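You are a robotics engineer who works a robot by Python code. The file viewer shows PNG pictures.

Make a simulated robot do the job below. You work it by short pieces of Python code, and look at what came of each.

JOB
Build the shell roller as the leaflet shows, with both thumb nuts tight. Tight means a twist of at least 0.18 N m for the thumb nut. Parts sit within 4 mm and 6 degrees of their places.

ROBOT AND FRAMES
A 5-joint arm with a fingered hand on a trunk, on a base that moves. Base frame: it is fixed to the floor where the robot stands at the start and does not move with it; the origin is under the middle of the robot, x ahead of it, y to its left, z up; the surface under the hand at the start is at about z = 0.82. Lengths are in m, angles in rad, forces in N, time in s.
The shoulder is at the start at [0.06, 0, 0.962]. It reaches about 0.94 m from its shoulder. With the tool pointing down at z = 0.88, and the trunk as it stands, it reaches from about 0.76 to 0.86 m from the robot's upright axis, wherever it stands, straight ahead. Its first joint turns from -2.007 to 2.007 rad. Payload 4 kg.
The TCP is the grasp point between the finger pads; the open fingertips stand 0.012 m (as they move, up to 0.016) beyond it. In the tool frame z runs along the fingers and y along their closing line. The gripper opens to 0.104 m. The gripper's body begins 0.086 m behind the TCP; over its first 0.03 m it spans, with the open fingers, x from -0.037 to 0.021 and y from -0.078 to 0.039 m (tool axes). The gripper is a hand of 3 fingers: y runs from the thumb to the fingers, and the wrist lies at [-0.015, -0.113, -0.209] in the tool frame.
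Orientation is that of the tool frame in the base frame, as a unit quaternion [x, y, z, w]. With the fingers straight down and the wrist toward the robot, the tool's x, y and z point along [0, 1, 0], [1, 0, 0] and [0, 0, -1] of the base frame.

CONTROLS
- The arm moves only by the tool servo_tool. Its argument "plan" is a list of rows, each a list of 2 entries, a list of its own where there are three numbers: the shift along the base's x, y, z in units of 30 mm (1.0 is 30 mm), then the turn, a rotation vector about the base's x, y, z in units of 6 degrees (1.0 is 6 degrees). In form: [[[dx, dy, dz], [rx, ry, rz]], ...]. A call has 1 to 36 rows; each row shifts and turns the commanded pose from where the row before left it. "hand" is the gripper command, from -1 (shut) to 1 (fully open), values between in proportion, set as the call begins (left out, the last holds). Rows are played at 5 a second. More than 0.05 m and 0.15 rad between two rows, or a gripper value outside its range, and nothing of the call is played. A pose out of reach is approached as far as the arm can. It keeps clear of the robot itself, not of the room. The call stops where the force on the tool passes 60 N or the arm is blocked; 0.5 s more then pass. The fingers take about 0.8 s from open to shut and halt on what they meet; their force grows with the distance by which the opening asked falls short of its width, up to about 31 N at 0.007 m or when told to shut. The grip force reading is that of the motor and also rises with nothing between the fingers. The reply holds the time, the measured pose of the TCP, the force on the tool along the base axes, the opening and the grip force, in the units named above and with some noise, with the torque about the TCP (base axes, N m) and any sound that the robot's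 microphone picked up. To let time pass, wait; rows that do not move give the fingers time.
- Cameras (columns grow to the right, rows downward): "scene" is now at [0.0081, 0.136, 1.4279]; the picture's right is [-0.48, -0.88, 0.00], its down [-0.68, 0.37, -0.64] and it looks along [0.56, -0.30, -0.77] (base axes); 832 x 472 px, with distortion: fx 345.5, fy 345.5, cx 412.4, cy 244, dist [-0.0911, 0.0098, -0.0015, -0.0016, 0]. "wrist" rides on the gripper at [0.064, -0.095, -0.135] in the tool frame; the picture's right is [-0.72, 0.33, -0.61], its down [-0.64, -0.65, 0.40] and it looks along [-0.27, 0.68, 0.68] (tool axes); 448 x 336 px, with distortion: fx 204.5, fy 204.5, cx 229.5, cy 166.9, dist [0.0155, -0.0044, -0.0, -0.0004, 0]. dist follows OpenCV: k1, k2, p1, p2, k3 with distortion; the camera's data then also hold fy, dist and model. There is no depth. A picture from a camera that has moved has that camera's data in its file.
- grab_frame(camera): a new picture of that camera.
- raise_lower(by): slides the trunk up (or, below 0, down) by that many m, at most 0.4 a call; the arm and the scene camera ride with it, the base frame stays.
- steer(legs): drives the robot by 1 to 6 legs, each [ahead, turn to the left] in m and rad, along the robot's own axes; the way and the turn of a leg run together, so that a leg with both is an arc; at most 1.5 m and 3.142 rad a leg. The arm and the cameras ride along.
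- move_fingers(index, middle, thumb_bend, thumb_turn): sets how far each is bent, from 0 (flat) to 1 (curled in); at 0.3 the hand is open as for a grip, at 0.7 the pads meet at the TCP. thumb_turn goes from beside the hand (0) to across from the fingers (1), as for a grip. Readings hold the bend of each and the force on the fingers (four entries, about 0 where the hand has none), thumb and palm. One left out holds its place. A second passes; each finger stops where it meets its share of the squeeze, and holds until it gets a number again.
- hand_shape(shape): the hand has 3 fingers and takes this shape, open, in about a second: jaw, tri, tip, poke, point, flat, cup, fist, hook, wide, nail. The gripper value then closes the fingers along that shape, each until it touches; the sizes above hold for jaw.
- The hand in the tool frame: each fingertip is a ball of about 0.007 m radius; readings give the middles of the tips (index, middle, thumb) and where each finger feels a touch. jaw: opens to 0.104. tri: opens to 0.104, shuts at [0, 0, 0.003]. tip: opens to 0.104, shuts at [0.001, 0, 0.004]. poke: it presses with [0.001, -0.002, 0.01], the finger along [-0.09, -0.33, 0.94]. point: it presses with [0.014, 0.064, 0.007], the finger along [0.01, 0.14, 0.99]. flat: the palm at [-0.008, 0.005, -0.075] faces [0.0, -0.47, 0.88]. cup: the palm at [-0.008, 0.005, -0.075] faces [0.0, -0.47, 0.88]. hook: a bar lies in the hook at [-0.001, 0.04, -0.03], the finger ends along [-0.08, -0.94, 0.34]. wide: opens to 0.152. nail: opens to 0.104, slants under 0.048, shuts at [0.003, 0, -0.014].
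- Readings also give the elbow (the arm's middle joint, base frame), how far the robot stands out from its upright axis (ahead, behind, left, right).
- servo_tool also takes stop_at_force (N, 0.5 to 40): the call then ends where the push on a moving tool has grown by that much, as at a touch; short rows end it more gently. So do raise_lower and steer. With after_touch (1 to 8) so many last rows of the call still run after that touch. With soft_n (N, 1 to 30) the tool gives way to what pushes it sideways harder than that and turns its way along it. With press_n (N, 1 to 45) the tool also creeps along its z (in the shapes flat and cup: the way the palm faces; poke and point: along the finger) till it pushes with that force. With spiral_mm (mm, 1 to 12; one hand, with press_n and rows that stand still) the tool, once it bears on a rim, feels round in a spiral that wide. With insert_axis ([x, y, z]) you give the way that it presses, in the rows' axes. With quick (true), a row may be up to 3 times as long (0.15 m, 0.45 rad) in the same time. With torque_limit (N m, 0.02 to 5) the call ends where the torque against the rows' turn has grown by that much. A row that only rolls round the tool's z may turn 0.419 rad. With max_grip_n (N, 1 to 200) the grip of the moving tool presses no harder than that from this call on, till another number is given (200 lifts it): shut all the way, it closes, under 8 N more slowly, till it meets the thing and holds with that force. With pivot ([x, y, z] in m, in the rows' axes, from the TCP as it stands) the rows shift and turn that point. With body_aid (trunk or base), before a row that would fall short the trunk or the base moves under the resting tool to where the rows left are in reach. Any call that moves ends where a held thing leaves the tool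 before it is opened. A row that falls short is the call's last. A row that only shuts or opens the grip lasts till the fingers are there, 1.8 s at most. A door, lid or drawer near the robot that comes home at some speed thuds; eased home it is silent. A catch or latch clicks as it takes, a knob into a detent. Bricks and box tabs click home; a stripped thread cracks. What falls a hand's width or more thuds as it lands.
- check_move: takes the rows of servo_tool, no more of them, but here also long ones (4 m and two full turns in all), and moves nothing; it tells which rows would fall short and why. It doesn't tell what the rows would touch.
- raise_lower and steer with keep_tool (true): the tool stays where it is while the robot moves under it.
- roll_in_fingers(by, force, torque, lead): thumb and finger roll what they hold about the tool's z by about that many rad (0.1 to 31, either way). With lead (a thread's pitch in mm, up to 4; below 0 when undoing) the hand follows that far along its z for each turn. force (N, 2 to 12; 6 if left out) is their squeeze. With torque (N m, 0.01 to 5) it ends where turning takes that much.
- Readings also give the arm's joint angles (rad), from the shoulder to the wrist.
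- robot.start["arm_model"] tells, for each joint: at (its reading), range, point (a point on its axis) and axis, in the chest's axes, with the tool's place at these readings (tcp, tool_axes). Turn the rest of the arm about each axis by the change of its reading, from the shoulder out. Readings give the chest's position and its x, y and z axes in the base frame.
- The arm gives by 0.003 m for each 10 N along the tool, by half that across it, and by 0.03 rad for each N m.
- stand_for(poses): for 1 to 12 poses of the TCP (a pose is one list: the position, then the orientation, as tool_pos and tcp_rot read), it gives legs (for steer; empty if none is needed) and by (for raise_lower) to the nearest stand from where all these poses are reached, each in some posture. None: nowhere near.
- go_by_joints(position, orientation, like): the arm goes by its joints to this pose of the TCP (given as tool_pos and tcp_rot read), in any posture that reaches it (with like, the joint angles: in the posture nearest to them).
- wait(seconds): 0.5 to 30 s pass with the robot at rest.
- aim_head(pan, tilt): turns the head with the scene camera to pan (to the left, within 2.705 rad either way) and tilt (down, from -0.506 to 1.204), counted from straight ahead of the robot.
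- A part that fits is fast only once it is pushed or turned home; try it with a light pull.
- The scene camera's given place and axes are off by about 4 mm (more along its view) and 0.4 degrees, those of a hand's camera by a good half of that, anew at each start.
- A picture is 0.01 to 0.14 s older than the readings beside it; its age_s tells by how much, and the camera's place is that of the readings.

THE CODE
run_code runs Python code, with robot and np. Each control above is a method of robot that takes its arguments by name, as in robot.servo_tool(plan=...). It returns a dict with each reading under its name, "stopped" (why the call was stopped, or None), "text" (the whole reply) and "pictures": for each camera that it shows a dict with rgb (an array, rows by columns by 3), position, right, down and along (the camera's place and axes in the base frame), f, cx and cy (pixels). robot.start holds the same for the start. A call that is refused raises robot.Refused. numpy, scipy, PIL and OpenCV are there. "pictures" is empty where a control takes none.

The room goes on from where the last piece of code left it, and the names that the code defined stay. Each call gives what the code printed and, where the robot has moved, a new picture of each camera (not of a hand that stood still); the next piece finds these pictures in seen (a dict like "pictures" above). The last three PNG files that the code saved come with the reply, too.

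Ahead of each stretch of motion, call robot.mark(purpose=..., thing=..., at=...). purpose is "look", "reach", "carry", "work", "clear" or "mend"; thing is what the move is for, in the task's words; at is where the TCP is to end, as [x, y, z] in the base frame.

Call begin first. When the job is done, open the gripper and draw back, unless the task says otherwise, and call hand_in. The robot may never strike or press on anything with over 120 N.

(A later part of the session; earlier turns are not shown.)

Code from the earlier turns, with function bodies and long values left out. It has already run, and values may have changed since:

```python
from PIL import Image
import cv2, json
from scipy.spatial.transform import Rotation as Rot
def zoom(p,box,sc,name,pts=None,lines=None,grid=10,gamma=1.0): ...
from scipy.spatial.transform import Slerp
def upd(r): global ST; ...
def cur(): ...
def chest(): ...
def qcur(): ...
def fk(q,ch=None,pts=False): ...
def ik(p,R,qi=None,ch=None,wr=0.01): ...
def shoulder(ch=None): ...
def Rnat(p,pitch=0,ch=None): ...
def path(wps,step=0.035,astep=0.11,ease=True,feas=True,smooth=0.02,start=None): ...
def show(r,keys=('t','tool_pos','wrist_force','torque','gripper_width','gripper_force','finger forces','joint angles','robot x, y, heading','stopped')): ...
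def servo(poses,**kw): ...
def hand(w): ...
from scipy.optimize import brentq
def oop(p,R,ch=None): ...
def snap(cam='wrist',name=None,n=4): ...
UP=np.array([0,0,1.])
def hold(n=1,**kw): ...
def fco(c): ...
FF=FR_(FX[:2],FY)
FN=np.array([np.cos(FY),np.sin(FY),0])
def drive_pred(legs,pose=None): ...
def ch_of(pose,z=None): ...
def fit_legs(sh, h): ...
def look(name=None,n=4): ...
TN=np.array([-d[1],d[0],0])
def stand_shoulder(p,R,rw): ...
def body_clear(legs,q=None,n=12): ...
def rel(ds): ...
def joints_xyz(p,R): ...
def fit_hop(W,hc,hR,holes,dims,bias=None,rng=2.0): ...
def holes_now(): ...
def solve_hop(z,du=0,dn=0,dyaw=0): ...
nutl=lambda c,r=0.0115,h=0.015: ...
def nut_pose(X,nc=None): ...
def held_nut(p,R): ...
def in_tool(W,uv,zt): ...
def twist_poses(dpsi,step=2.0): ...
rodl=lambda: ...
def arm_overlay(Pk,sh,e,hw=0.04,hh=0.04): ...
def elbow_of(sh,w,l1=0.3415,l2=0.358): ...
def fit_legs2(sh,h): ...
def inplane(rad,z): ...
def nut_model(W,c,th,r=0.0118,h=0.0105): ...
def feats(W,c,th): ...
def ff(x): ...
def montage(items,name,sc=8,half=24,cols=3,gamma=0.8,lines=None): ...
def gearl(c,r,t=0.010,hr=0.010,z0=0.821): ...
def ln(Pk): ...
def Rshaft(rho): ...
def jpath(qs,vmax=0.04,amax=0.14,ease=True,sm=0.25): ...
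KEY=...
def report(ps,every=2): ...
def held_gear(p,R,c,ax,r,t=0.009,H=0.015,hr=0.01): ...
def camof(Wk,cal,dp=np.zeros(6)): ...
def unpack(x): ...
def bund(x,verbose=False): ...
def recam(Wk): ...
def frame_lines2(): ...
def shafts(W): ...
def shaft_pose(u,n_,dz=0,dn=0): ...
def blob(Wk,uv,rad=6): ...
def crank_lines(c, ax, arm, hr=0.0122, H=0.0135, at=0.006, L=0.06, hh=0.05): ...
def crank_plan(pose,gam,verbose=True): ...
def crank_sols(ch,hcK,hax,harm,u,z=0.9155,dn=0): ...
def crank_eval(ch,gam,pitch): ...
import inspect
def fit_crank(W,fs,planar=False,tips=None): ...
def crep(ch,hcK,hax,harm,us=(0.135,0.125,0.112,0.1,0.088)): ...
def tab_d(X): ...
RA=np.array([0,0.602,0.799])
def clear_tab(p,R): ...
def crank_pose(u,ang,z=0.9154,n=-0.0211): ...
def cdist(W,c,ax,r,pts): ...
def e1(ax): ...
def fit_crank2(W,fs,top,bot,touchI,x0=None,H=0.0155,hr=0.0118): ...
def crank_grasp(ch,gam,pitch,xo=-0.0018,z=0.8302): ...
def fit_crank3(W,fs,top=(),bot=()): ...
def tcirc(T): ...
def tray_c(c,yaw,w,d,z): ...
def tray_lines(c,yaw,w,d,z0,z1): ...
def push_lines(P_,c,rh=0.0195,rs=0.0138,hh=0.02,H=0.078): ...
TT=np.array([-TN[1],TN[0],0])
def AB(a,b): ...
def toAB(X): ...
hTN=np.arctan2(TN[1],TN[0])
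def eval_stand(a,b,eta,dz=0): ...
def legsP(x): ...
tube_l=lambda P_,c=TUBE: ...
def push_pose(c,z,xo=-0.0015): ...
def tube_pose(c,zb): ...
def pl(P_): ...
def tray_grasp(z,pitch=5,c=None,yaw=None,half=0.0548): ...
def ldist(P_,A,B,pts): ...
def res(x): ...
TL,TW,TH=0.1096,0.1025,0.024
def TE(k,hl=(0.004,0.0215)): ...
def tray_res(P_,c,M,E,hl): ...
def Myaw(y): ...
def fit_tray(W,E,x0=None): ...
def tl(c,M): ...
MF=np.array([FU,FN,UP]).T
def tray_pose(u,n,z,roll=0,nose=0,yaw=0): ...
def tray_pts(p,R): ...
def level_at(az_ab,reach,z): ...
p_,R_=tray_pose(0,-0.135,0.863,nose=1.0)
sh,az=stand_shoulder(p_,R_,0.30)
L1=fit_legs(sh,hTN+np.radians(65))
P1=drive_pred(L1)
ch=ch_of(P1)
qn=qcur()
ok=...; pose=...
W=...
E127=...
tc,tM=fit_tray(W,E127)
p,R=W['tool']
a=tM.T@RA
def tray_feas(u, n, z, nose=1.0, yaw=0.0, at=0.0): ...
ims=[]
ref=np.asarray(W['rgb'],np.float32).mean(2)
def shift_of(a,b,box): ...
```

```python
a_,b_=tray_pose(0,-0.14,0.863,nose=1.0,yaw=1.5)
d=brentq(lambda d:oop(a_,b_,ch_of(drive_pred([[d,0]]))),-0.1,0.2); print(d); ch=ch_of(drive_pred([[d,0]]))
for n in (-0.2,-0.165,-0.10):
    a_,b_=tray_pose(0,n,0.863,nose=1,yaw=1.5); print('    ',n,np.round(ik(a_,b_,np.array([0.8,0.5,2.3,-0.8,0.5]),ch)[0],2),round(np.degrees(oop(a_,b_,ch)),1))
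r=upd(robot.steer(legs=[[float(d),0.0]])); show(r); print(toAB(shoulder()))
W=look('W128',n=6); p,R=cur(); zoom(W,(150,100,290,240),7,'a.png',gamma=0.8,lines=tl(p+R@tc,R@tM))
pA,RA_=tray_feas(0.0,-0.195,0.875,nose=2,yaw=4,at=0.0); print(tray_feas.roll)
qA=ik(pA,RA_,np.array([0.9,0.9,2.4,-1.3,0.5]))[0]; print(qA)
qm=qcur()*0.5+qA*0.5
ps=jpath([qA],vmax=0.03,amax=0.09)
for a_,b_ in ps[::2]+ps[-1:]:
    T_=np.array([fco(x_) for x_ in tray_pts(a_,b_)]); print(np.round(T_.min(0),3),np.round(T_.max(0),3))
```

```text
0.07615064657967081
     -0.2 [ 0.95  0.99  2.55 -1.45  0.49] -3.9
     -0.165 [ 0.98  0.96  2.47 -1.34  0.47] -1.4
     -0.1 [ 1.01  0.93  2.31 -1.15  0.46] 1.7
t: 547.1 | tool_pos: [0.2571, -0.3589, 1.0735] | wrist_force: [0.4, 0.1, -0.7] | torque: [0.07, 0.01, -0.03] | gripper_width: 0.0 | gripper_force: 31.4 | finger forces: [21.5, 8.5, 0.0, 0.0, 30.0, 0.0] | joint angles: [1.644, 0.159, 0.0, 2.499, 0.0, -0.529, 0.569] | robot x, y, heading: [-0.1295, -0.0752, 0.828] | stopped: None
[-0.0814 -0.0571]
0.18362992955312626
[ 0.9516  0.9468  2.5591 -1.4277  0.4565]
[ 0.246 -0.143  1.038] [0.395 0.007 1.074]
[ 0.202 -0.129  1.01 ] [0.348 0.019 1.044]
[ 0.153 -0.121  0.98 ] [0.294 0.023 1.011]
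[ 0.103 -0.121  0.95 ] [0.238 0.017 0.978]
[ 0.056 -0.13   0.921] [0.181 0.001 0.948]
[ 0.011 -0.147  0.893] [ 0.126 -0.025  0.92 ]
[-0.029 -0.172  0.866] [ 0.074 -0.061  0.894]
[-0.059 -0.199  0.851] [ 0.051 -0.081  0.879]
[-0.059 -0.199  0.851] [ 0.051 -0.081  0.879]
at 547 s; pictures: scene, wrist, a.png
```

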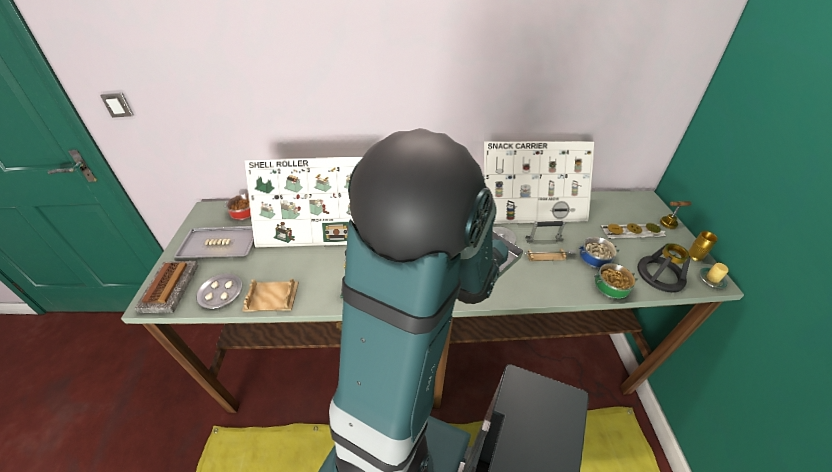

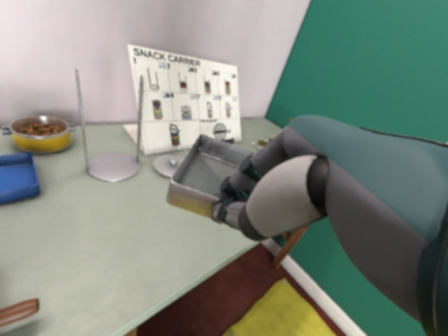

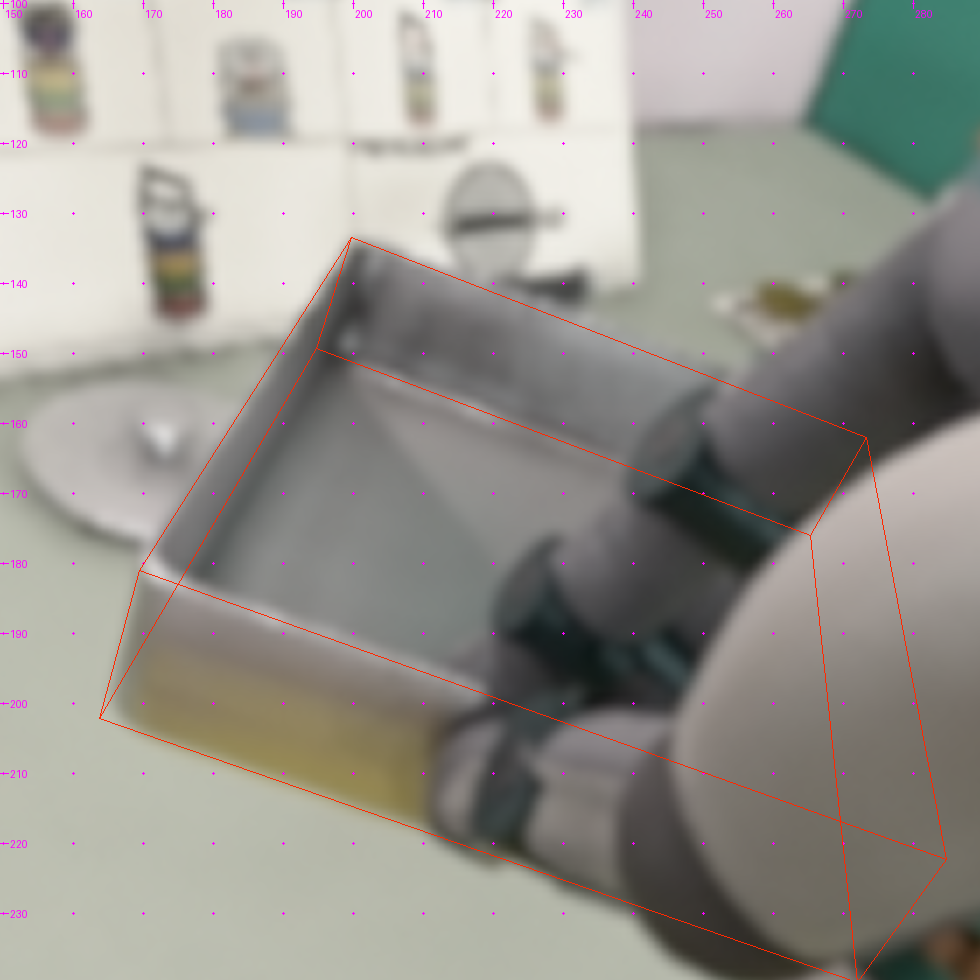

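```python
BOX=[((0.0548,-0.053,0.82),(0.07,0.053,0.947)),((-0.07,-0.053,0.82),(-0.0548,0.053,0.947)),((-0.055,-0.042,0.897),(0.055,0.042,0.94)),((-0.075,-0.022,0.93),(0.075,0.022,0.967)),((-0.021,-0.021,0.93),(0.021,0.021,1.013)),
((0.073,-0.053,0.885),(0.105,0.04,0.947)),((0.087,-0.032,0.845),(0.145,-0.011,0.93)),((-0.089,-0.0636,0.82),(0.089,0.0636,0.837))]
F0=FF(0,0,0)
def bdist(P):
    Q=(P-F0)@MF; return min(np.linalg.norm(np.maximum(np.maximum(np.array(lo)-Q,Q-np.array(hi)),0),axis=1).min() for lo,hi in BOX)
def tray_dense(p,R):
    return np.vstack([np.linspace(L[i],L[i+1],8) for L in tl(p+R@tc,R@tM)[:2] for i in range(4)])
q_s=qcur(); best=[]
for dl in (0,0.15,0.3,0.45):
  for lead in (0.5,0.65,0.8,0.35):
    qm=q_s+(qA-q_s)*np.array([lead,0.5,0.5,0.5,0.5]); qm[2]=2.545; qm[3]+=dl
    ps=jpath([qm,qA],vmax=0.015,amax=0.05,sm=0.6)
    c_=[bdist(tray_dense(a_,b_)) for a_,b_ in ps]; zl=min(tray_dense(a_,b_)[:,2].min() for a_,b_ in ps)
    print(dl,lead,round(min(c_),3),round(zl,3),end=' | ')
  print()
```

```text
0 0.5 0.0 0.851 | 0 0.65 0.0 0.851 | 0 0.8 0.0 0.851 | 0 0.35 0.0 0.851 | 
0.15 0.5 0.0 0.851 | 0.15 0.65 0.0 0.851 | 0.15 0.8 0.0 0.851 | 0.15 0.35 0.0 0.851 | 
0.3 0.5 0.0 0.849 | 0.3 0.65 0.0 0.849 | 0.3 0.8 0.0 0.849 | 0.3 0.35 0.0 0.849 | 
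0.45 0.5 0.003 0.828 | 0.45 0.65 0.0 0.828 | 0.45 0.8 0.0 0.828 | 0.45 0.35 0.002 0.828 |
at 547 s; pictures: none, as the robot has not moved
```

```python
def jdense(qs,ch,n=30,sm=0.6):
    qs=[np.array(q) for q in qs]; dense=np.vstack([np.linspace(qs[i],qs[i+1],40,endpoint=False) for i in range(len(qs)-1)]+[qs[-1][None]]); k=int(40*sm); d2=dense.copy()
    for i in range(len(dense)): h=min(k,i,len(dense)-1-i); d2[i]=dense[i-h:i+h+1].mean(0)
    return [fk(q,ch) for q in d2[::3]]
for dz in (0.06,0.10,0.14):
    ch=ch_of(drive_pred([]),chest()[0][2]+dz); qA2=ik(pA,RA_,qA,ch)[0]; qE=ik(*tray_pose(0,-0.1,0.861,nose=0.5,yaw=0),qA,ch)[0]; print(dz,np.round(qA2,2),np.round(qE,2))
    for dl in (0,0.15):
      for lead in (0.5,0.75,0.9):
        qm=q_s+(qA2-q_s)*np.array([lead,0.5,0.5,0.5,0.5]); qm[2]=2.545; qm[3]+=dl
        ps=jdense([q_s,qm,qA2],ch); c_=[bdist(tray_dense(a_,b_)) for a_,b_ in ps]
        print('  ',dl,lead,round(min(c_),3),end=' | ')
      print()
```

```text
0.06 [ 0.95  1.17  2.43 -1.51  0.46] [ 1.01  1.14  2.18 -1.21  0.47]
   0 0.5 0.0 |    0 0.75 0.0 |    0 0.9 0.0 | 
   0.15 0.5 0.0 |    0.15 0.75 0.0 |    0.15 0.9 0.0 | 
0.1 [ 0.95  1.3   2.32 -1.55  0.46] [ 1.01  1.26  2.09 -1.25  0.47]
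   0 0.5 0.0 |    0 0.75 0.0 |    0 0.9 0.0 | 
   0.15 0.5 0.0 |    0.15 0.75 0.0 |    0.15 0.9 0.0 | 
0.14 [ 0.95  1.42  2.21 -1.56  0.46] [ 1.01  1.38  1.98 -1.26  0.47]
   0 0.5 0.0 |    0 0.75 0.0 |    0 0.9 0.007 | 
   0.15 0.5 0.0 |    0.15 0.75 0.004 |    0.15 0.9 0.015 |
at 547 s; pictures: none, as the robot has not moved
```

```python
def level_pose(X,ch,nose=2):
    shd=ch[0][:2]+0.06*ch[1][:2,0]; az=np.arctan2(*(X[:2]-shd)[::-1]); g=lambda y:Myaw(y)@Rot.from_rotvec([np.radians(nose),0,0]).as_matrix()@tM.T
    y=brentq(lambda y:oop(X,g(y),ch),az-0.9,az+0.4); return X,g(y)
def swing(ch,rmid,N=22):
    shd=ch[0][:2]+0.06*ch[1][:2,0]; p0,R0=fk(qcur(),ch); pol=lambda p:(np.hypot(*(p[:2]-shd)),np.arctan2(*(p[:2]-shd)[::-1]))
    r0,a0=pol(p0); r1,a1=pol(pA); w=np.ones(N); w[0]=w[-1]=0.3; w[1]=w[-2]=0.6; w[2]=w[-3]=0.85; S_=np.cumsum(w)/w.sum(); out=[]; q=qcur(); Q=[]
    Rl0=level_pose(p0,ch)[1]; dR=Rot.from_matrix(Rl0.T@R0).as_rotvec()
    for s in S_:
        sz=np.sin(min(1,s/0.8)*np.pi/2); sa=s**1.7; a=a0+(a1-a0)*sa; z=p0[2]+(pA[2]-p0[2])*sz
        rr=np.interp(s,[0,0.25,0.6,0.8,1],[r0,r0-0.035,rmid,rmid,r1])
        X,R_=level_pose(np.r_[shd+rr*np.array([np.cos(a),np.sin(a)]),z],ch); R_=R_@Rot.from_rotvec(dR*(1-s)).as_matrix()
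        q,e,er=ik(X,R_,q,ch); Q.append(np.r_[q,e,er]); out.append((X,fk(q,ch)[1]))
    swing.Q=np.array(Q); return out
for dz,rm in ((0.05,0.375),(0.06,0.37)):
    ch=ch_of(drive_pred([]),chest()[0][2]+dz); ps=swing(ch,rm)
    print(dz,np.round([bdist(tray_dense(*x_)) for x_ in ps],3)); print(np.round(swing.Q[:,2],2),swing.Q[:,3].min(),swing.Q[:,5:].max(0)); print(np.round([tray_dense(*x_)[:,2].min() for x_ in ps],3))
print([clear_tab(*x_) for x_ in ps[-6::2]]); print(np.round(fco(ps[-1][0]),3),np.round(fco(pA),3))
```

```text
0.05 [0.209 0.196 0.178 0.158 0.138 0.119 0.102 0.088 0.076 0.064 0.05  0.039
 0.04  0.029 0.022 0.022 0.023 0.023 0.024 0.026 0.025 0.025]
[2.51 2.53 2.54 2.56 2.57 2.57 2.57 2.57 2.57 2.57 2.56 2.55 2.55 2.53
 2.51 2.5  2.5  2.49 2.47 2.46 2.45 2.45] -1.576492507444433 [0.0002 0.0652]
[1.088 1.073 1.052 1.028 1.003 0.98  0.957 0.935 0.917 0.906 0.891 0.879
 0.868 0.86  0.854 0.851 0.85  0.85  0.851 0.851 0.851 0.851]
0.06 [0.217 0.203 0.184 0.163 0.142 0.122 0.104 0.089 0.077 0.065 0.051 0.043
 0.045 0.033 0.026 0.025 0.027 0.026 0.026 0.026 0.025 0.025]
[2.51 2.53 2.54 2.56 2.57 2.57 2.57 2.57 2.56 2.56 2.55 2.54 2.54 2.52
 2.5  2.49 2.48 2.47 2.45 2.44 2.43 2.42] -1.6036922383831522 [0.0001 0.0331]
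[1.098 1.082 1.06  1.035 1.01  0.987 0.963 0.942 0.925 0.908 0.893 0.88
 0.869 0.86  0.854 0.851 0.85  0.85  0.851 0.851 0.851 0.851]
[(np.float64(0.17), [np.float64(0.352), np.float64(0.313), np.float64(0.273), np.float64(0.233)]), (np.float64(0.157), [np.float64(0.339), np.float64(0.299), np.float64(0.26), np.float64(0.22)]), (np.float64(0.15), [np.float64(0.331), np.float64(0.292), np.float64(0.252), np.float64(0.213)])]
[-0.002 -0.194  0.87 ] [-0.002 -0.194  0.87 ]
at 547 s; pictures: none, as the robot has not moved
```

```python
src=inspect.getsource(swing).replace("[0,0.25,0.6,0.8,1],[r0,r0-0.035,rmid,rmid,r1]","[0,0.25,0.45,0.65,0.8,1],[r0,r0-0.02,r0-0.052,rmid,rmid,r1]")
exec(src)
ch=ch_of(drive_pred([]),chest()[0][2]+0.06); ps=swing(ch,0.373); print(swing.Q[:,2].max(),swing.Q[:,5:].max(0),min(bdist(tray_dense(*x_)) for x_ in ps))
if swing.Q[:,2].max()<2.555 and min(bdist(tray_dense(*x_)) for x_ in ps)>0.018:
    r=upd(robot.raise_lower(by=0.06)); show(r)
    ps=swing(chest(),0.373); print(swing.Q[:,2].max(),min(bdist(tray_dense(*x_)) for x_ in ps))
    W=look('W129',n=3); p,R=cur(); zoom(W,(150,100,290,240),7,'b.png',gamma=0.8,lines=tl(p+R@tc,R@tM))
```

```text
2.5336153106074133 [0.     0.0004] 0.023243579649502962
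t: 548.4 | tool_pos: [0.2584, -0.3577, 1.1324] | wrist_force: [-1.3, -0.2, -1.0] | torque: [0.04, 0.02, 0.01] | gripper_width: 0.0 | gripper_force: 30.7 | finger forces: [21.4, 8.5, 0.1, 0.0, 29.9, 0.0] | joint angles: [1.644, 0.157, 0.0, 2.499, 0.0, -0.525, 0.569] | robot x, y, heading: [-0.1296, -0.0753, 0.828] | stopped: None
2.534378222603557 0.02207209844164421
at 548 s; pictures: scene, wrist, b.png
```

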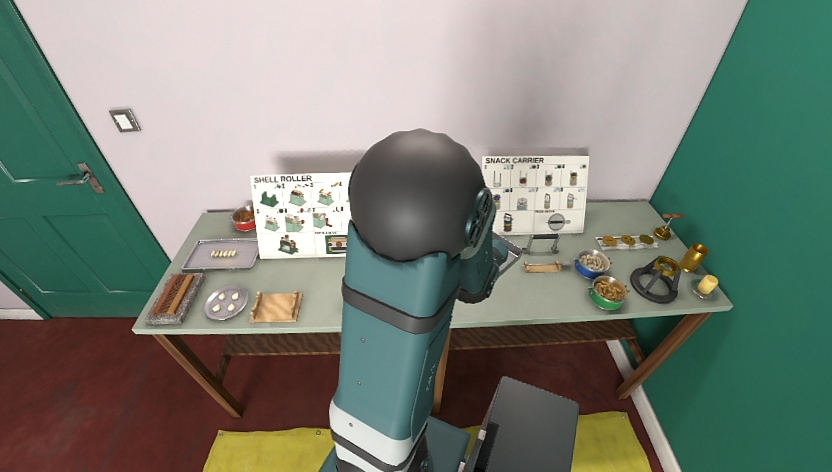

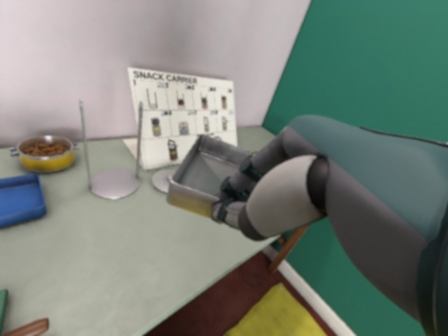

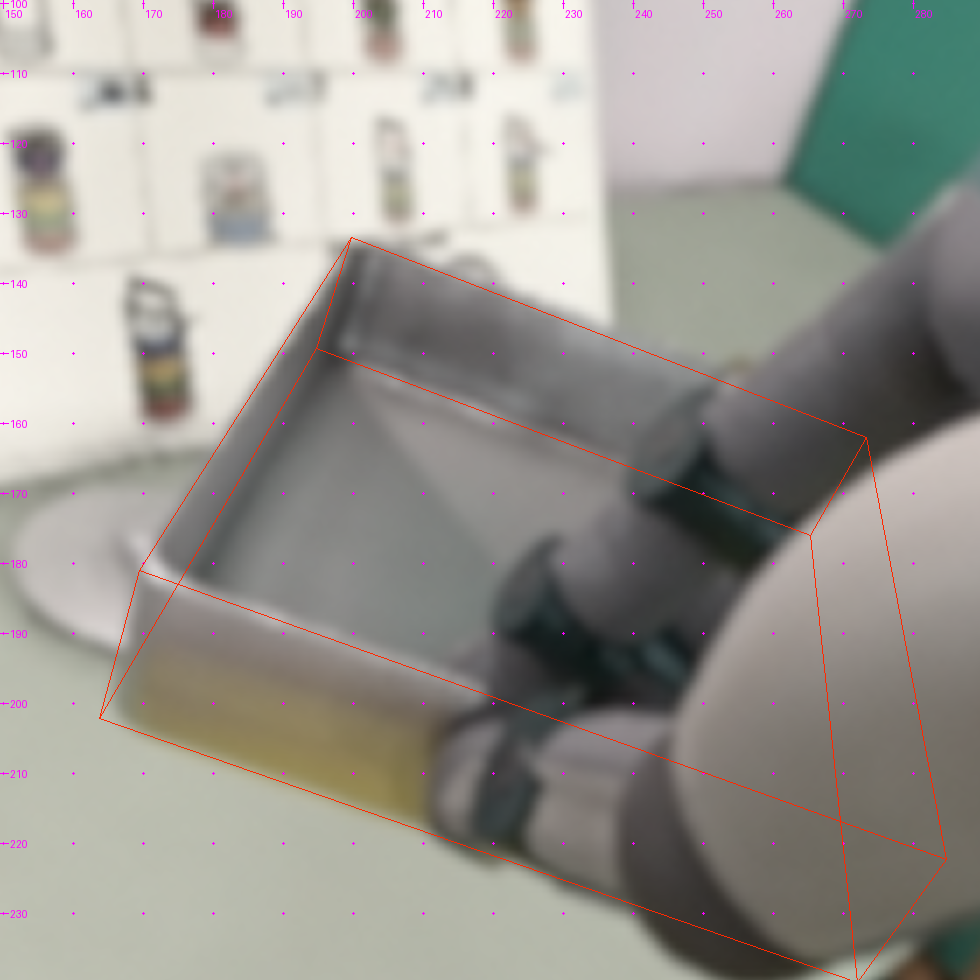

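```python
r=servo(ps+[ps[-1]]); print({k:r[k] for k in r if 'tip' in k or 'touch' in k})
W=look('W130',n=6); p,R=cur(); S=snap('scene','SK2')
zoom(W,(110,40,330,250),5,'a.png',gamma=0.7,lines=tl(p+R@tc,R@tM)+frame_lines2())
zoom(W,(110,40,330,250),5,'b.png',gamma=0.7)
```

```text
t: 553.3 | tool_pos: [0.3055, -0.052, 0.8707] | wrist_force: [0.2, 0.0, -1.1] | torque: [0.0, 0.06, -0.02] | gripper_width: 0.0 | gripper_force: 31.2 | finger forces: [21.2, 8.7, 0.1, 0.0, 30.0, 0.0] | joint angles: [0.948, 1.171, 0.0, 2.428, 0.0, -1.522, 0.459] | robot x, y, heading: [-0.1296, -0.0753, 0.828] | stopped: None
  err [-0.2944  0.042   0.97  ] [-0.1716 -0.1121  0.1814]
{'fingertips': [[0.0066, 0.003, 0.0047], [-0.013, 0.0046, 0.0025], [0.0006, -0.0075, 0.0024]], 'touch': [[0.006, 0.0, 0.0033], [-0.0128, 0.001, 0.0017], [0.0001, -0.0034, 0.003]]}
at 553 s; pictures: scene, wrist, a.png, b.png
```

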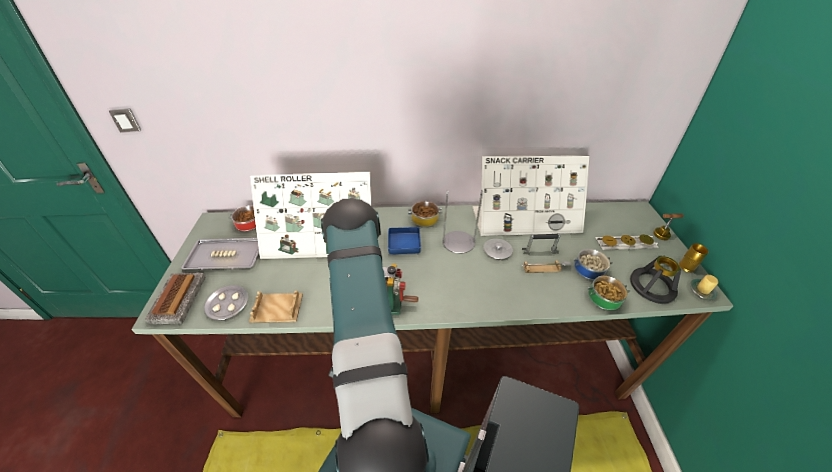

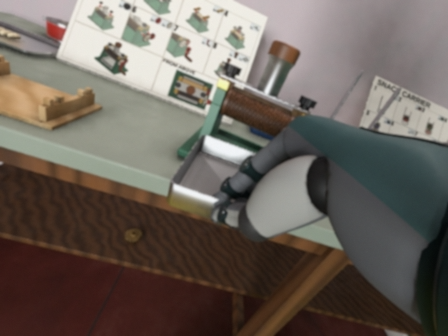

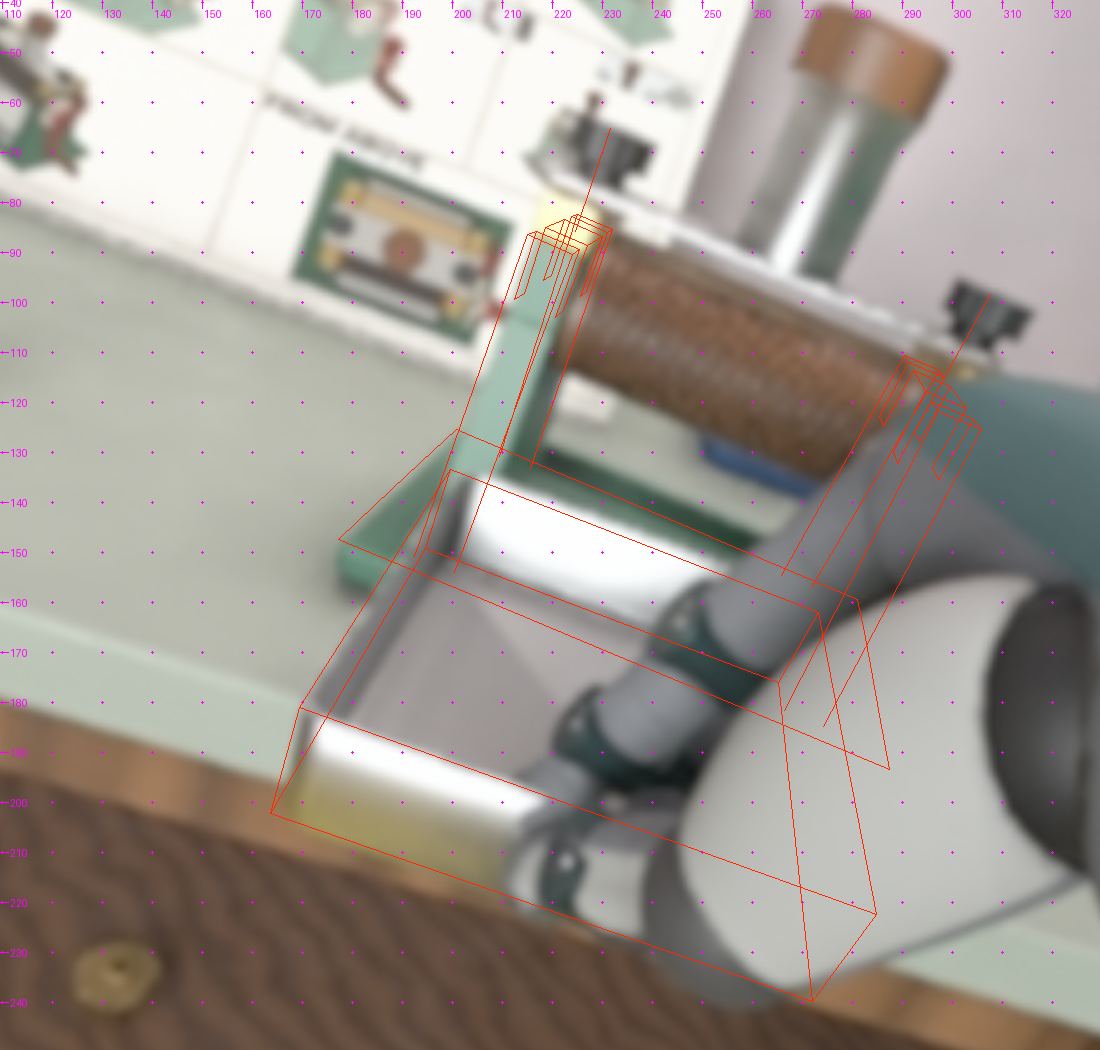

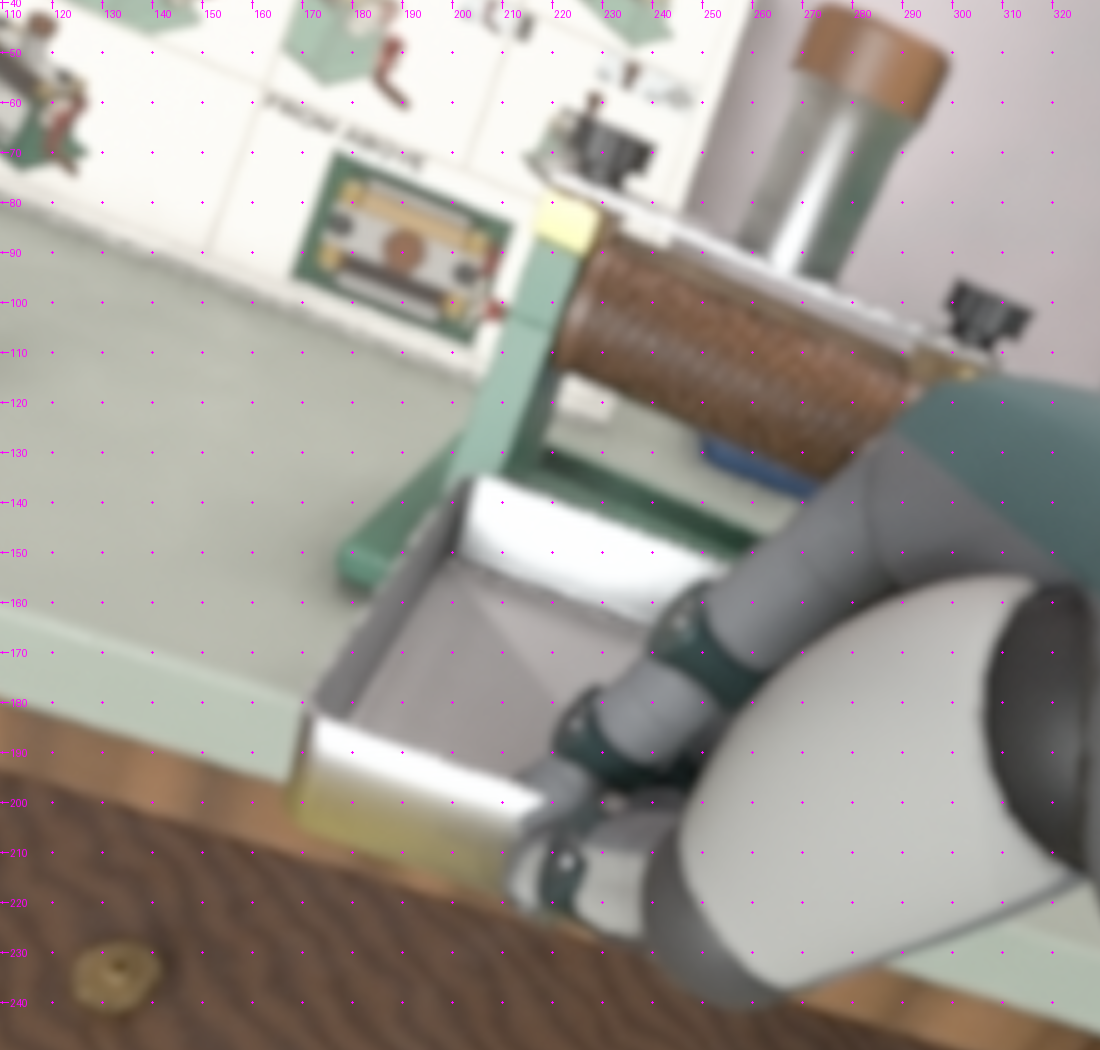

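```python
def tray_in(n,z,u0=0.0008,nose=1.0):
    at=float(np.clip(-0.048-n,0,TL))
    def g(yw):
        M=MF@Rot.from_euler('zxy',np.radians([yw,nose,0])).as_matrix(); R_=M@tM.T; return FF(u0,n+at,z)-np.r_[M[:2,1],0]*at-R_@tc,R_
    yw=brentq(lambda y:oop(*g(y)),-15,15); tray_in.yaw=yw; return g(yw)
ps=[]
for n,z in ((-0.19,0.871),(-0.182,0.867),(-0.174,0.8655),(-0.170,0.865)):
    ps.append(tray_in(n,z)); print(n,round(tray_in.yaw,1),round(bdist(tray_dense(*ps[-1])),4))
r=servo(ps+[ps[-1]])
W=look('W131',n=6); p,R=cur(); print(np.round([fco(x_) for x_ in tl(p+R@tc,R@tM)[1][:4]],4))
zoom(W,(160,90,270,220),8,'a.png',gamma=0.7,lines=tl(p+R@tc,R@tM)+frame_lines2())
zoom(W,(160,90,270,220),8,'b.png',gamma=0.7)
```

```text
-0.19 2.8 0.0183
-0.182 2.6 0.01
-0.174 2.3 0.0064
-0.17 2.2 0.0057
t: 554.7 | tool_pos: [0.327, -0.0682, 0.8591] | wrist_force: [-0.5, -1.0, -0.4] | torque: [-0.01, 0.03, 0.0] | gripper_width: 0.0 | gripper_force: 30.8 | finger forces: [22.9, 8.5, 0.1, 0.0, 31.2, 0.0] | joint angles: [0.981, 1.171, 0.0, 2.358, 0.0, -1.433, 0.466] | robot x, y, heading: [-0.1296, -0.0753, 0.828] | stopped: None
  err [ 0.4473 -1.2609 -0.615 ] [-0.1283  0.0725 -0.0659]
[[-0.045  -0.1711  0.8403]
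 [ 0.0574 -0.1675  0.8405]
 [ 0.0535 -0.058   0.8423]
 [-0.049  -0.0616  0.8421]]
at 555 s; pictures: scene, wrist, a.png, b.png
```

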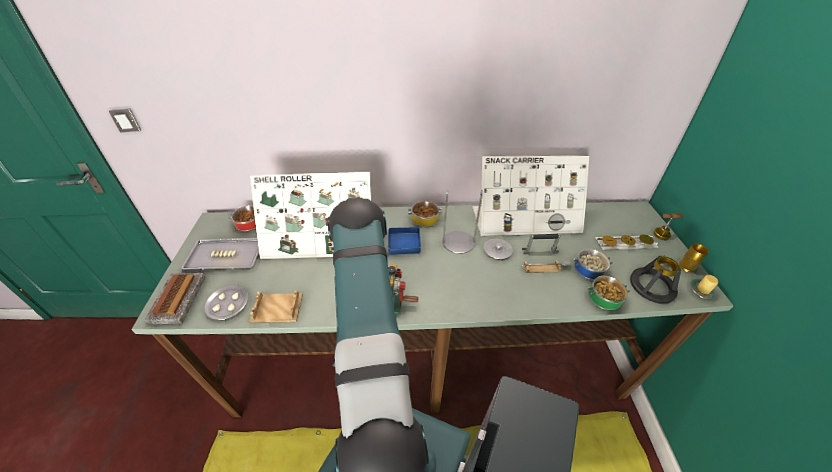

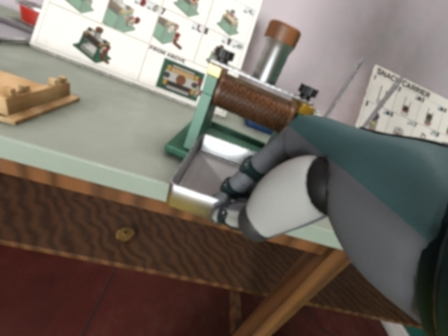

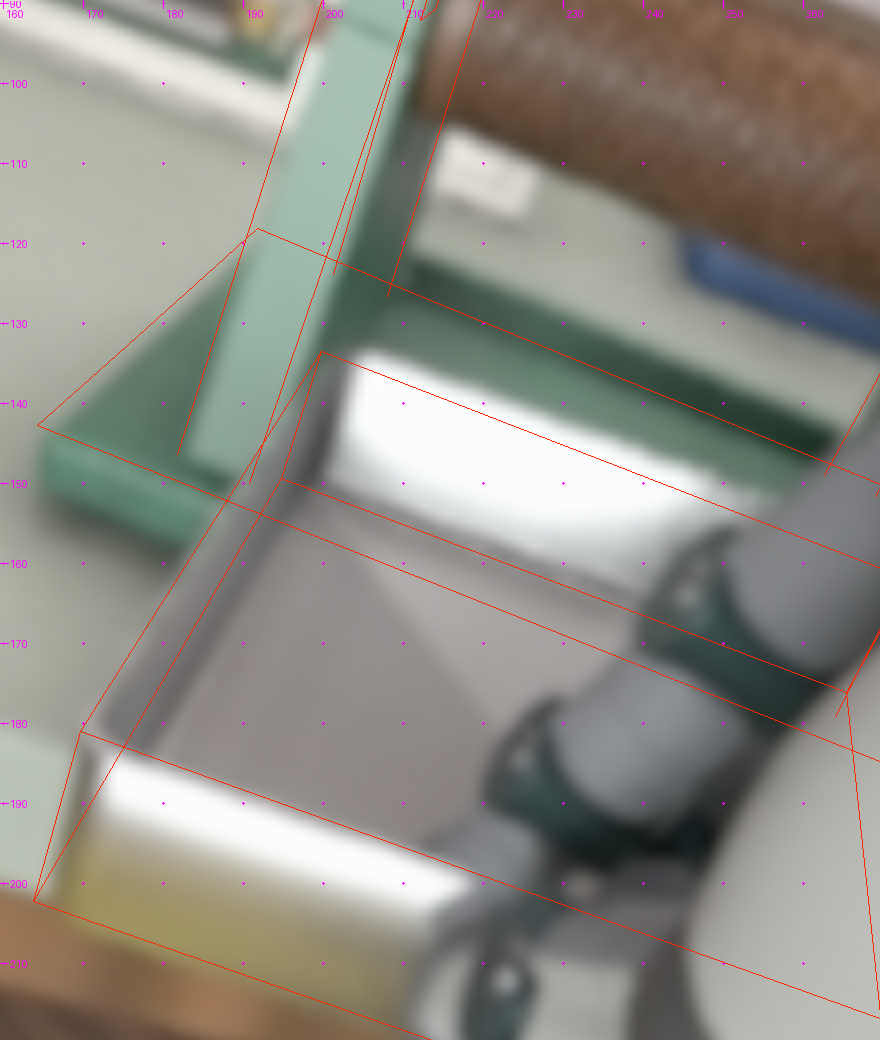

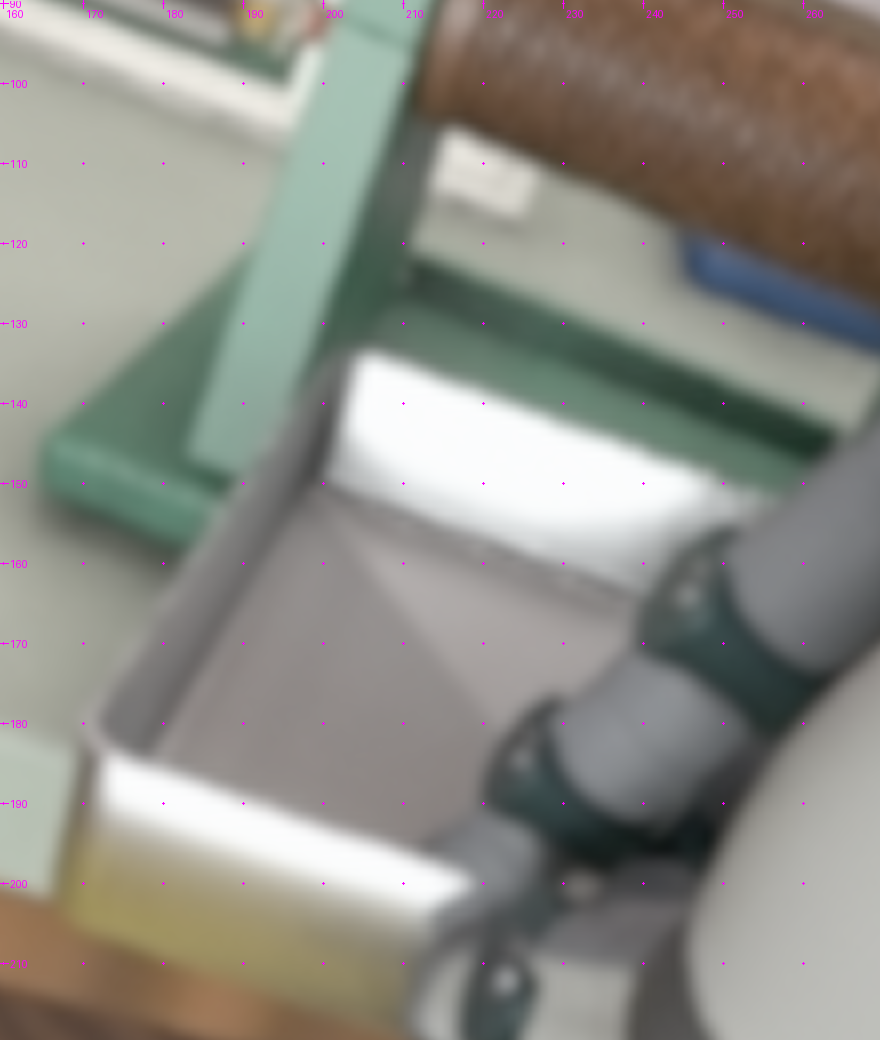

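```python
ps=[]
for n in list(np.arange(-0.167,-0.149,0.004))+list(np.arange(-0.143,-0.094,0.008)):
    ps.append(tray_in(n,0.8645 if n<-0.12 else 0.863,u0=0.0008,nose=1.0 if n<-0.125 else 0.3))
print(tray_in.yaw,n); a_,b_=ps[-1]; print({k:np.round(fco(a_+b_@np.array(v)),3).tolist() for k,v in KEY.items()})
r=servo(ps,stop_at_force=2.5); print({k:r[k] for k in r if 'tip' in k or 'touch' in k})
W=look('W132',n=6); p,R=cur(); print(np.round([fco(x_) for x_ in tl(p+R@tc,R@tM)[1][:4]],4))
zoom(W,(120,70,280,230),6,'a.png',gamma=0.7,lines=tl(p+R@tc,R@tM)+frame_lines2())
```

```text
0.1412128609407526 -0.09499999999999995
{'tipI': [-0.007, -0.066, 0.858], 'tipT': [-0.008, -0.119, 0.84], 'knuck': [0.029, -0.064, 0.914], 'thb': [0.016, -0.174, 0.9], 'cam': [-0.025, -0.237, 0.976], 'wrist': [0.074, -0.271, 0.999]}
t: 558.4 | tool_pos: [0.3962, -0.0934, 0.8583] | wrist_force: [-0.7, 0.0, -0.6] | torque: [0.01, 0.05, -0.03] | gripper_width: 0.0 | gripper_force: 30.7 | finger forces: [21.1, 10.1, 0.0, 0.1, 31.0, 0.0] | joint angles: [1.012, 1.129, 0.0, 2.178, 0.0, -1.206, 0.469] | robot x, y, heading: [-0.1296, -0.0753, 0.828] | stopped: None
  err [-0.2477  0.7434  0.5991] [-0.0608 -0.4053  0.0209]
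{'fingertips': [[0.0059, 0.0024, 0.0026], [-0.0082, 0.0038, 0.0028], [-0.0007, -0.0083, 0.0021]], 'touch': [[0.0052, -0.0007, 0.0033], [-0.008, 0.0006, 0.0018], [-0.0007, -0.004, 0.0038]]}
[[-0.0502 -0.0948  0.8393]
 [ 0.0523 -0.0946  0.8391]
 [ 0.0521  0.015   0.8403]
 [-0.0504  0.0148  0.8404]]
at 558 s; pictures: scene, wrist, a.png
```

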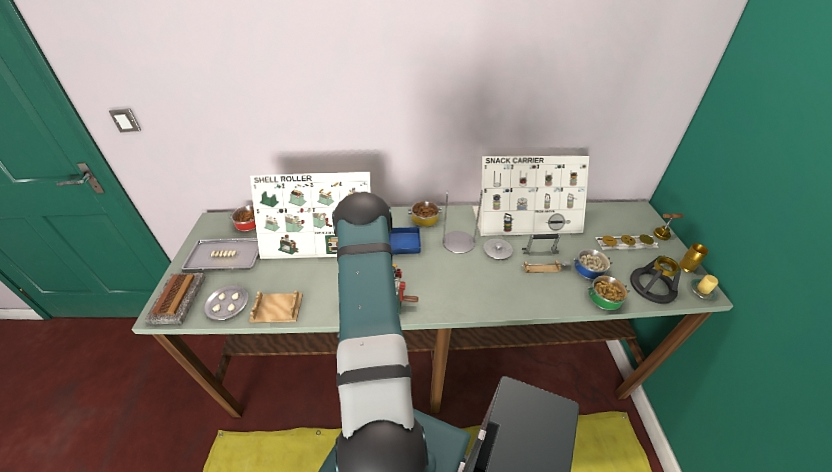

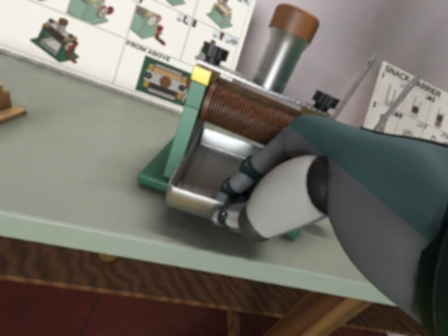

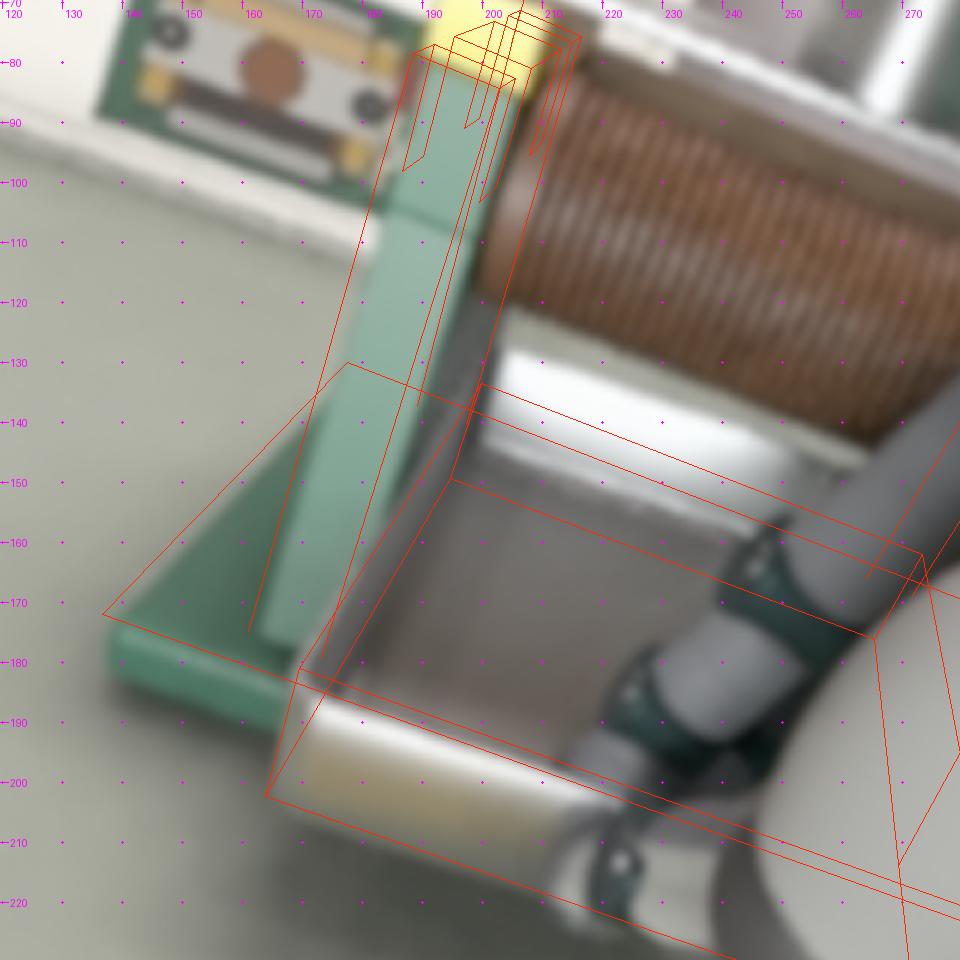

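```python
r=upd(robot.servo_tool(plan=rel([-UP*0.002]*3),stop_at_force=1.5)); show(r)
r=hold(1,hand=hand(0.022)); p,R=cur(); print(fco(p))
W=look('W133',n=6)
cT_=FF(0.0015,-0.095,0.8595)
zoom(W,(120,70,280,230),6,'a.png',gamma=0.7,lines=tl(cT_,MF)+frame_lines2())
```

```text
t: 559.5 | tool_pos: [0.3953, -0.0947, 0.851] | wrist_force: [0.7, -0.9, -0.6] | torque: [0.06, 0.02, -0.04] | gripper_width: 0.0 | gripper_force: 30.9 | finger forces: [21.4, 6.8, 0.0, 0.0, 28.4, 0.0] | joint angles: [1.014, 1.152, 0.0, 2.164, 0.0, -1.216, 0.469] | robot x, y, heading: [-0.1296, -0.0753, 0.828] | stopped: None
t: 560.8 | tool_pos: [0.3953, -0.0942, 0.8511] | wrist_force: [-0.4, 0.0, 0.7] | torque: [-0.01, -0.02, -0.01] | gripper_width: 0.023 | gripper_force: 0.0 | finger forces: [0.0, 0.0, 0.0, 0.0, 0.0, 0.1] | joint angles: [1.012, 1.152, 0.0, 2.164, 0.0, -1.218, 0.469] | robot x, y, heading: [-0.1296, -0.0753, 0.828] | stopped: None
[-0.0001 -0.0948  0.8511]
at 561 s; pictures: scene, wrist, a.png
```

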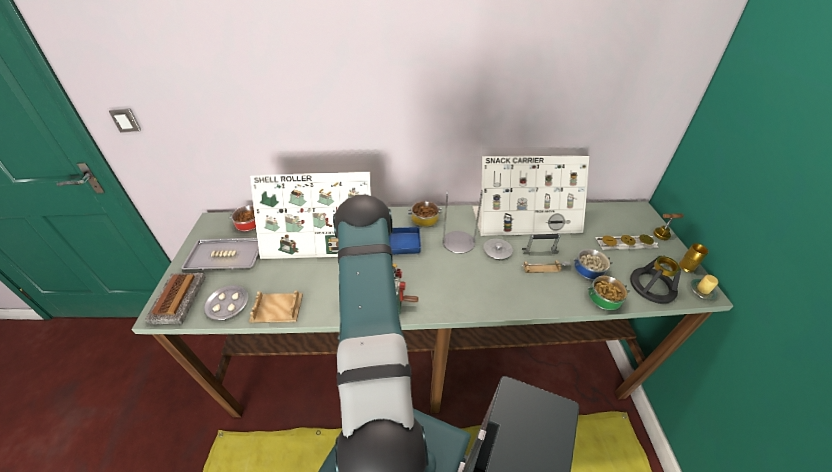

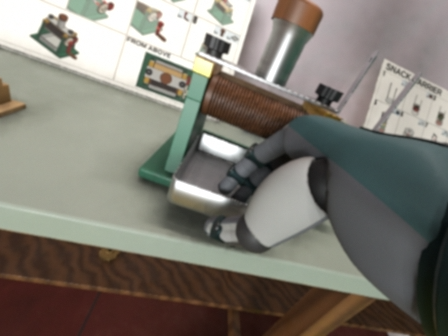

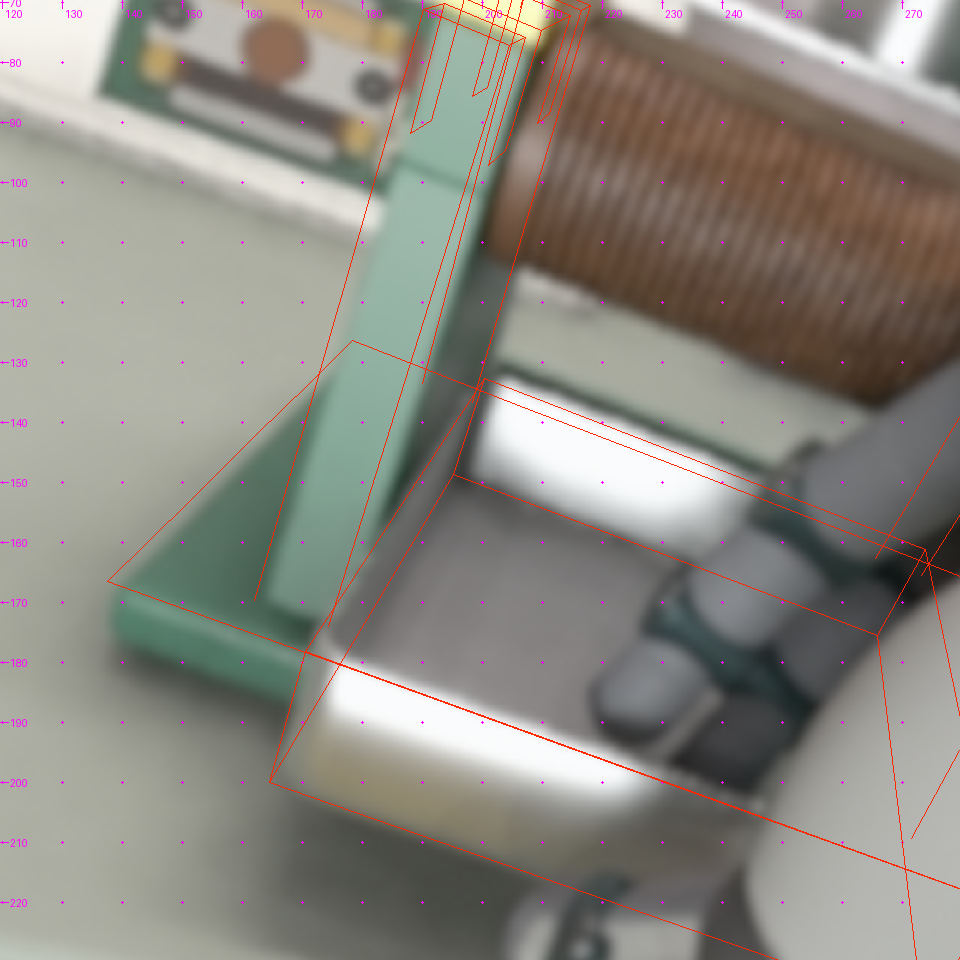

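```python
def push_at(n,z=0.8505,u=0.0015,pitch=33):
    X=FF(u,n,z); R_=Rnat(X,np.radians(pitch))
    for it in range(3): p_=X-R_@np.array([-0.0025,0.007,0.004]); R_=Rnat(p_,np.radians(pitch))
    return p_,R_
for n in (-0.12,-0.06):
    a_,b_=push_at(n); print(np.round(ik(a_,b_,qcur())[0],2),{k:np.round(fco(a_+b_@np.array(v)),3).tolist() for k,v in dict(I=(0.006,0.007,0.004),M=(-0.011,0.007,0.004),T=(0,-0.008,0.003),kn=(-0.005,0.045,-0.05),thb=(0,-0.06,-0.07),cam=KEY['cam']).items()},clear_tab(a_,b_))
robot.mark(purpose='reach',thing='grey tray',at=push_at(-0.105)[0].tolist())
p,R=cur(); pm,Rm=push_at(-0.124,0.882)
ps=path([(p+UP*0.027-FN*0.004,R),(p+UP*0.03-FN*0.033,Slerp([0,1],Rot.from_matrix([R,Rm]))(0.3).as_matrix())],step=0.014,smooth=0.006,ease=False)
for a_,b_ in ps: print(np.round(fco(a_+b_@np.array([-0.011,0.018,0.004])),3),end=' ')
r=servo(ps,stop_at_force=4)
ps=path([push_at(-0.12,0.868),push_at(-0.114)],step=0.014,astep=0.09,smooth=0.006); print(path.worst)
r=servo(ps,hand=hand(0.001))
W=look('W134',n=6); p,R=cur(); print([np.round(fco(p+R@np.array(t)),4) for t in r['fingertips']])
zoom(W,(120,70,320,260),5,'a.png',gamma=0.7,lines=tl(cT_,MF)+frame_lines2())
```

```text
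[ 0.97  1.26  2.23 -1.56  0.  ] {'I': [-0.007, -0.122, 0.85], 'M': [0.01, -0.118, 0.85], 'T': [0.003, -0.133, 0.843], 'kn': [0.003, -0.117, 0.916], 'thb': [0.026, -0.213, 0.876], 'cam': [-0.017, -0.304, 0.914]} (np.float64(0.12), [np.float64(0.268), np.float64(0.23), np.float64(0.191), np.float64(0.154)])
[ 1.    1.23  2.09 -1.4   0.  ] {'I': [-0.007, -0.062, 0.85], 'M': [0.01, -0.058, 0.85], 'T': [0.002, -0.073, 0.843], 'kn': [0.003, -0.057, 0.916], 'thb': [0.023, -0.154, 0.876], 'cam': [-0.023, -0.243, 0.914]} (np.float64(0.088), [np.float64(0.221), np.float64(0.184), np.float64(0.149), np.float64(0.117)])
[ 0.011 -0.078  0.861] [ 0.011 -0.08   0.872] [ 0.011 -0.087  0.878] [ 0.01  -0.097  0.88 ] [ 0.01  -0.108  0.882] t: 564.0 | tool_pos: [0.3666, -0.0803, 0.8817] | wrist_force: [1.4, 0.9, -0.3] | torque: [0.0, 0.04, -0.01] | gripper_width: 0.0234 | gripper_force: 0.0 | finger forces: [0.0, 0.0, 0.1, 0.0, 0.0, 0.1] | joint angles: [0.991, 1.086, 0.0, 2.307, 0.0, -1.342, 0.335] | robot x, y, heading: [-0.1296, -0.0753, 0.828] | stopped: None
  err [ 1.1547  0.4634 -0.1829] [ 0.0625  0.4388 -0.1027]
[np.float64(1.161922159841053e-06), np.float64(0.006001757906274581)]
t: 565.9 | tool_pos: [0.3691, -0.084, 0.8505] | wrist_force: [-0.2, -0.1, -0.6] | torque: [0.01, -0.01, -0.03] | gripper_width: 0.0 | gripper_force: 30.8 | finger forces: [0.1, 0.0, 0.0, 0.0, 0.2, 0.0] | joint angles: [0.97, 1.258, 0.0, 2.211, 0.0, -1.55, -0.002] | robot x, y, heading: [-0.1296, -0.0753, 0.828] | stopped: None
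  err [-0.4679  0.1136  0.4578] [-0.1275 -0.1095 -0.0791]
[array([-0.0064, -0.1193,  0.8493]), array([ 0.0101, -0.1167,  0.8498]), array([ 0.0024, -0.1224,  0.85  ])]
at 566 s; pictures: scene, wrist, a.png
```

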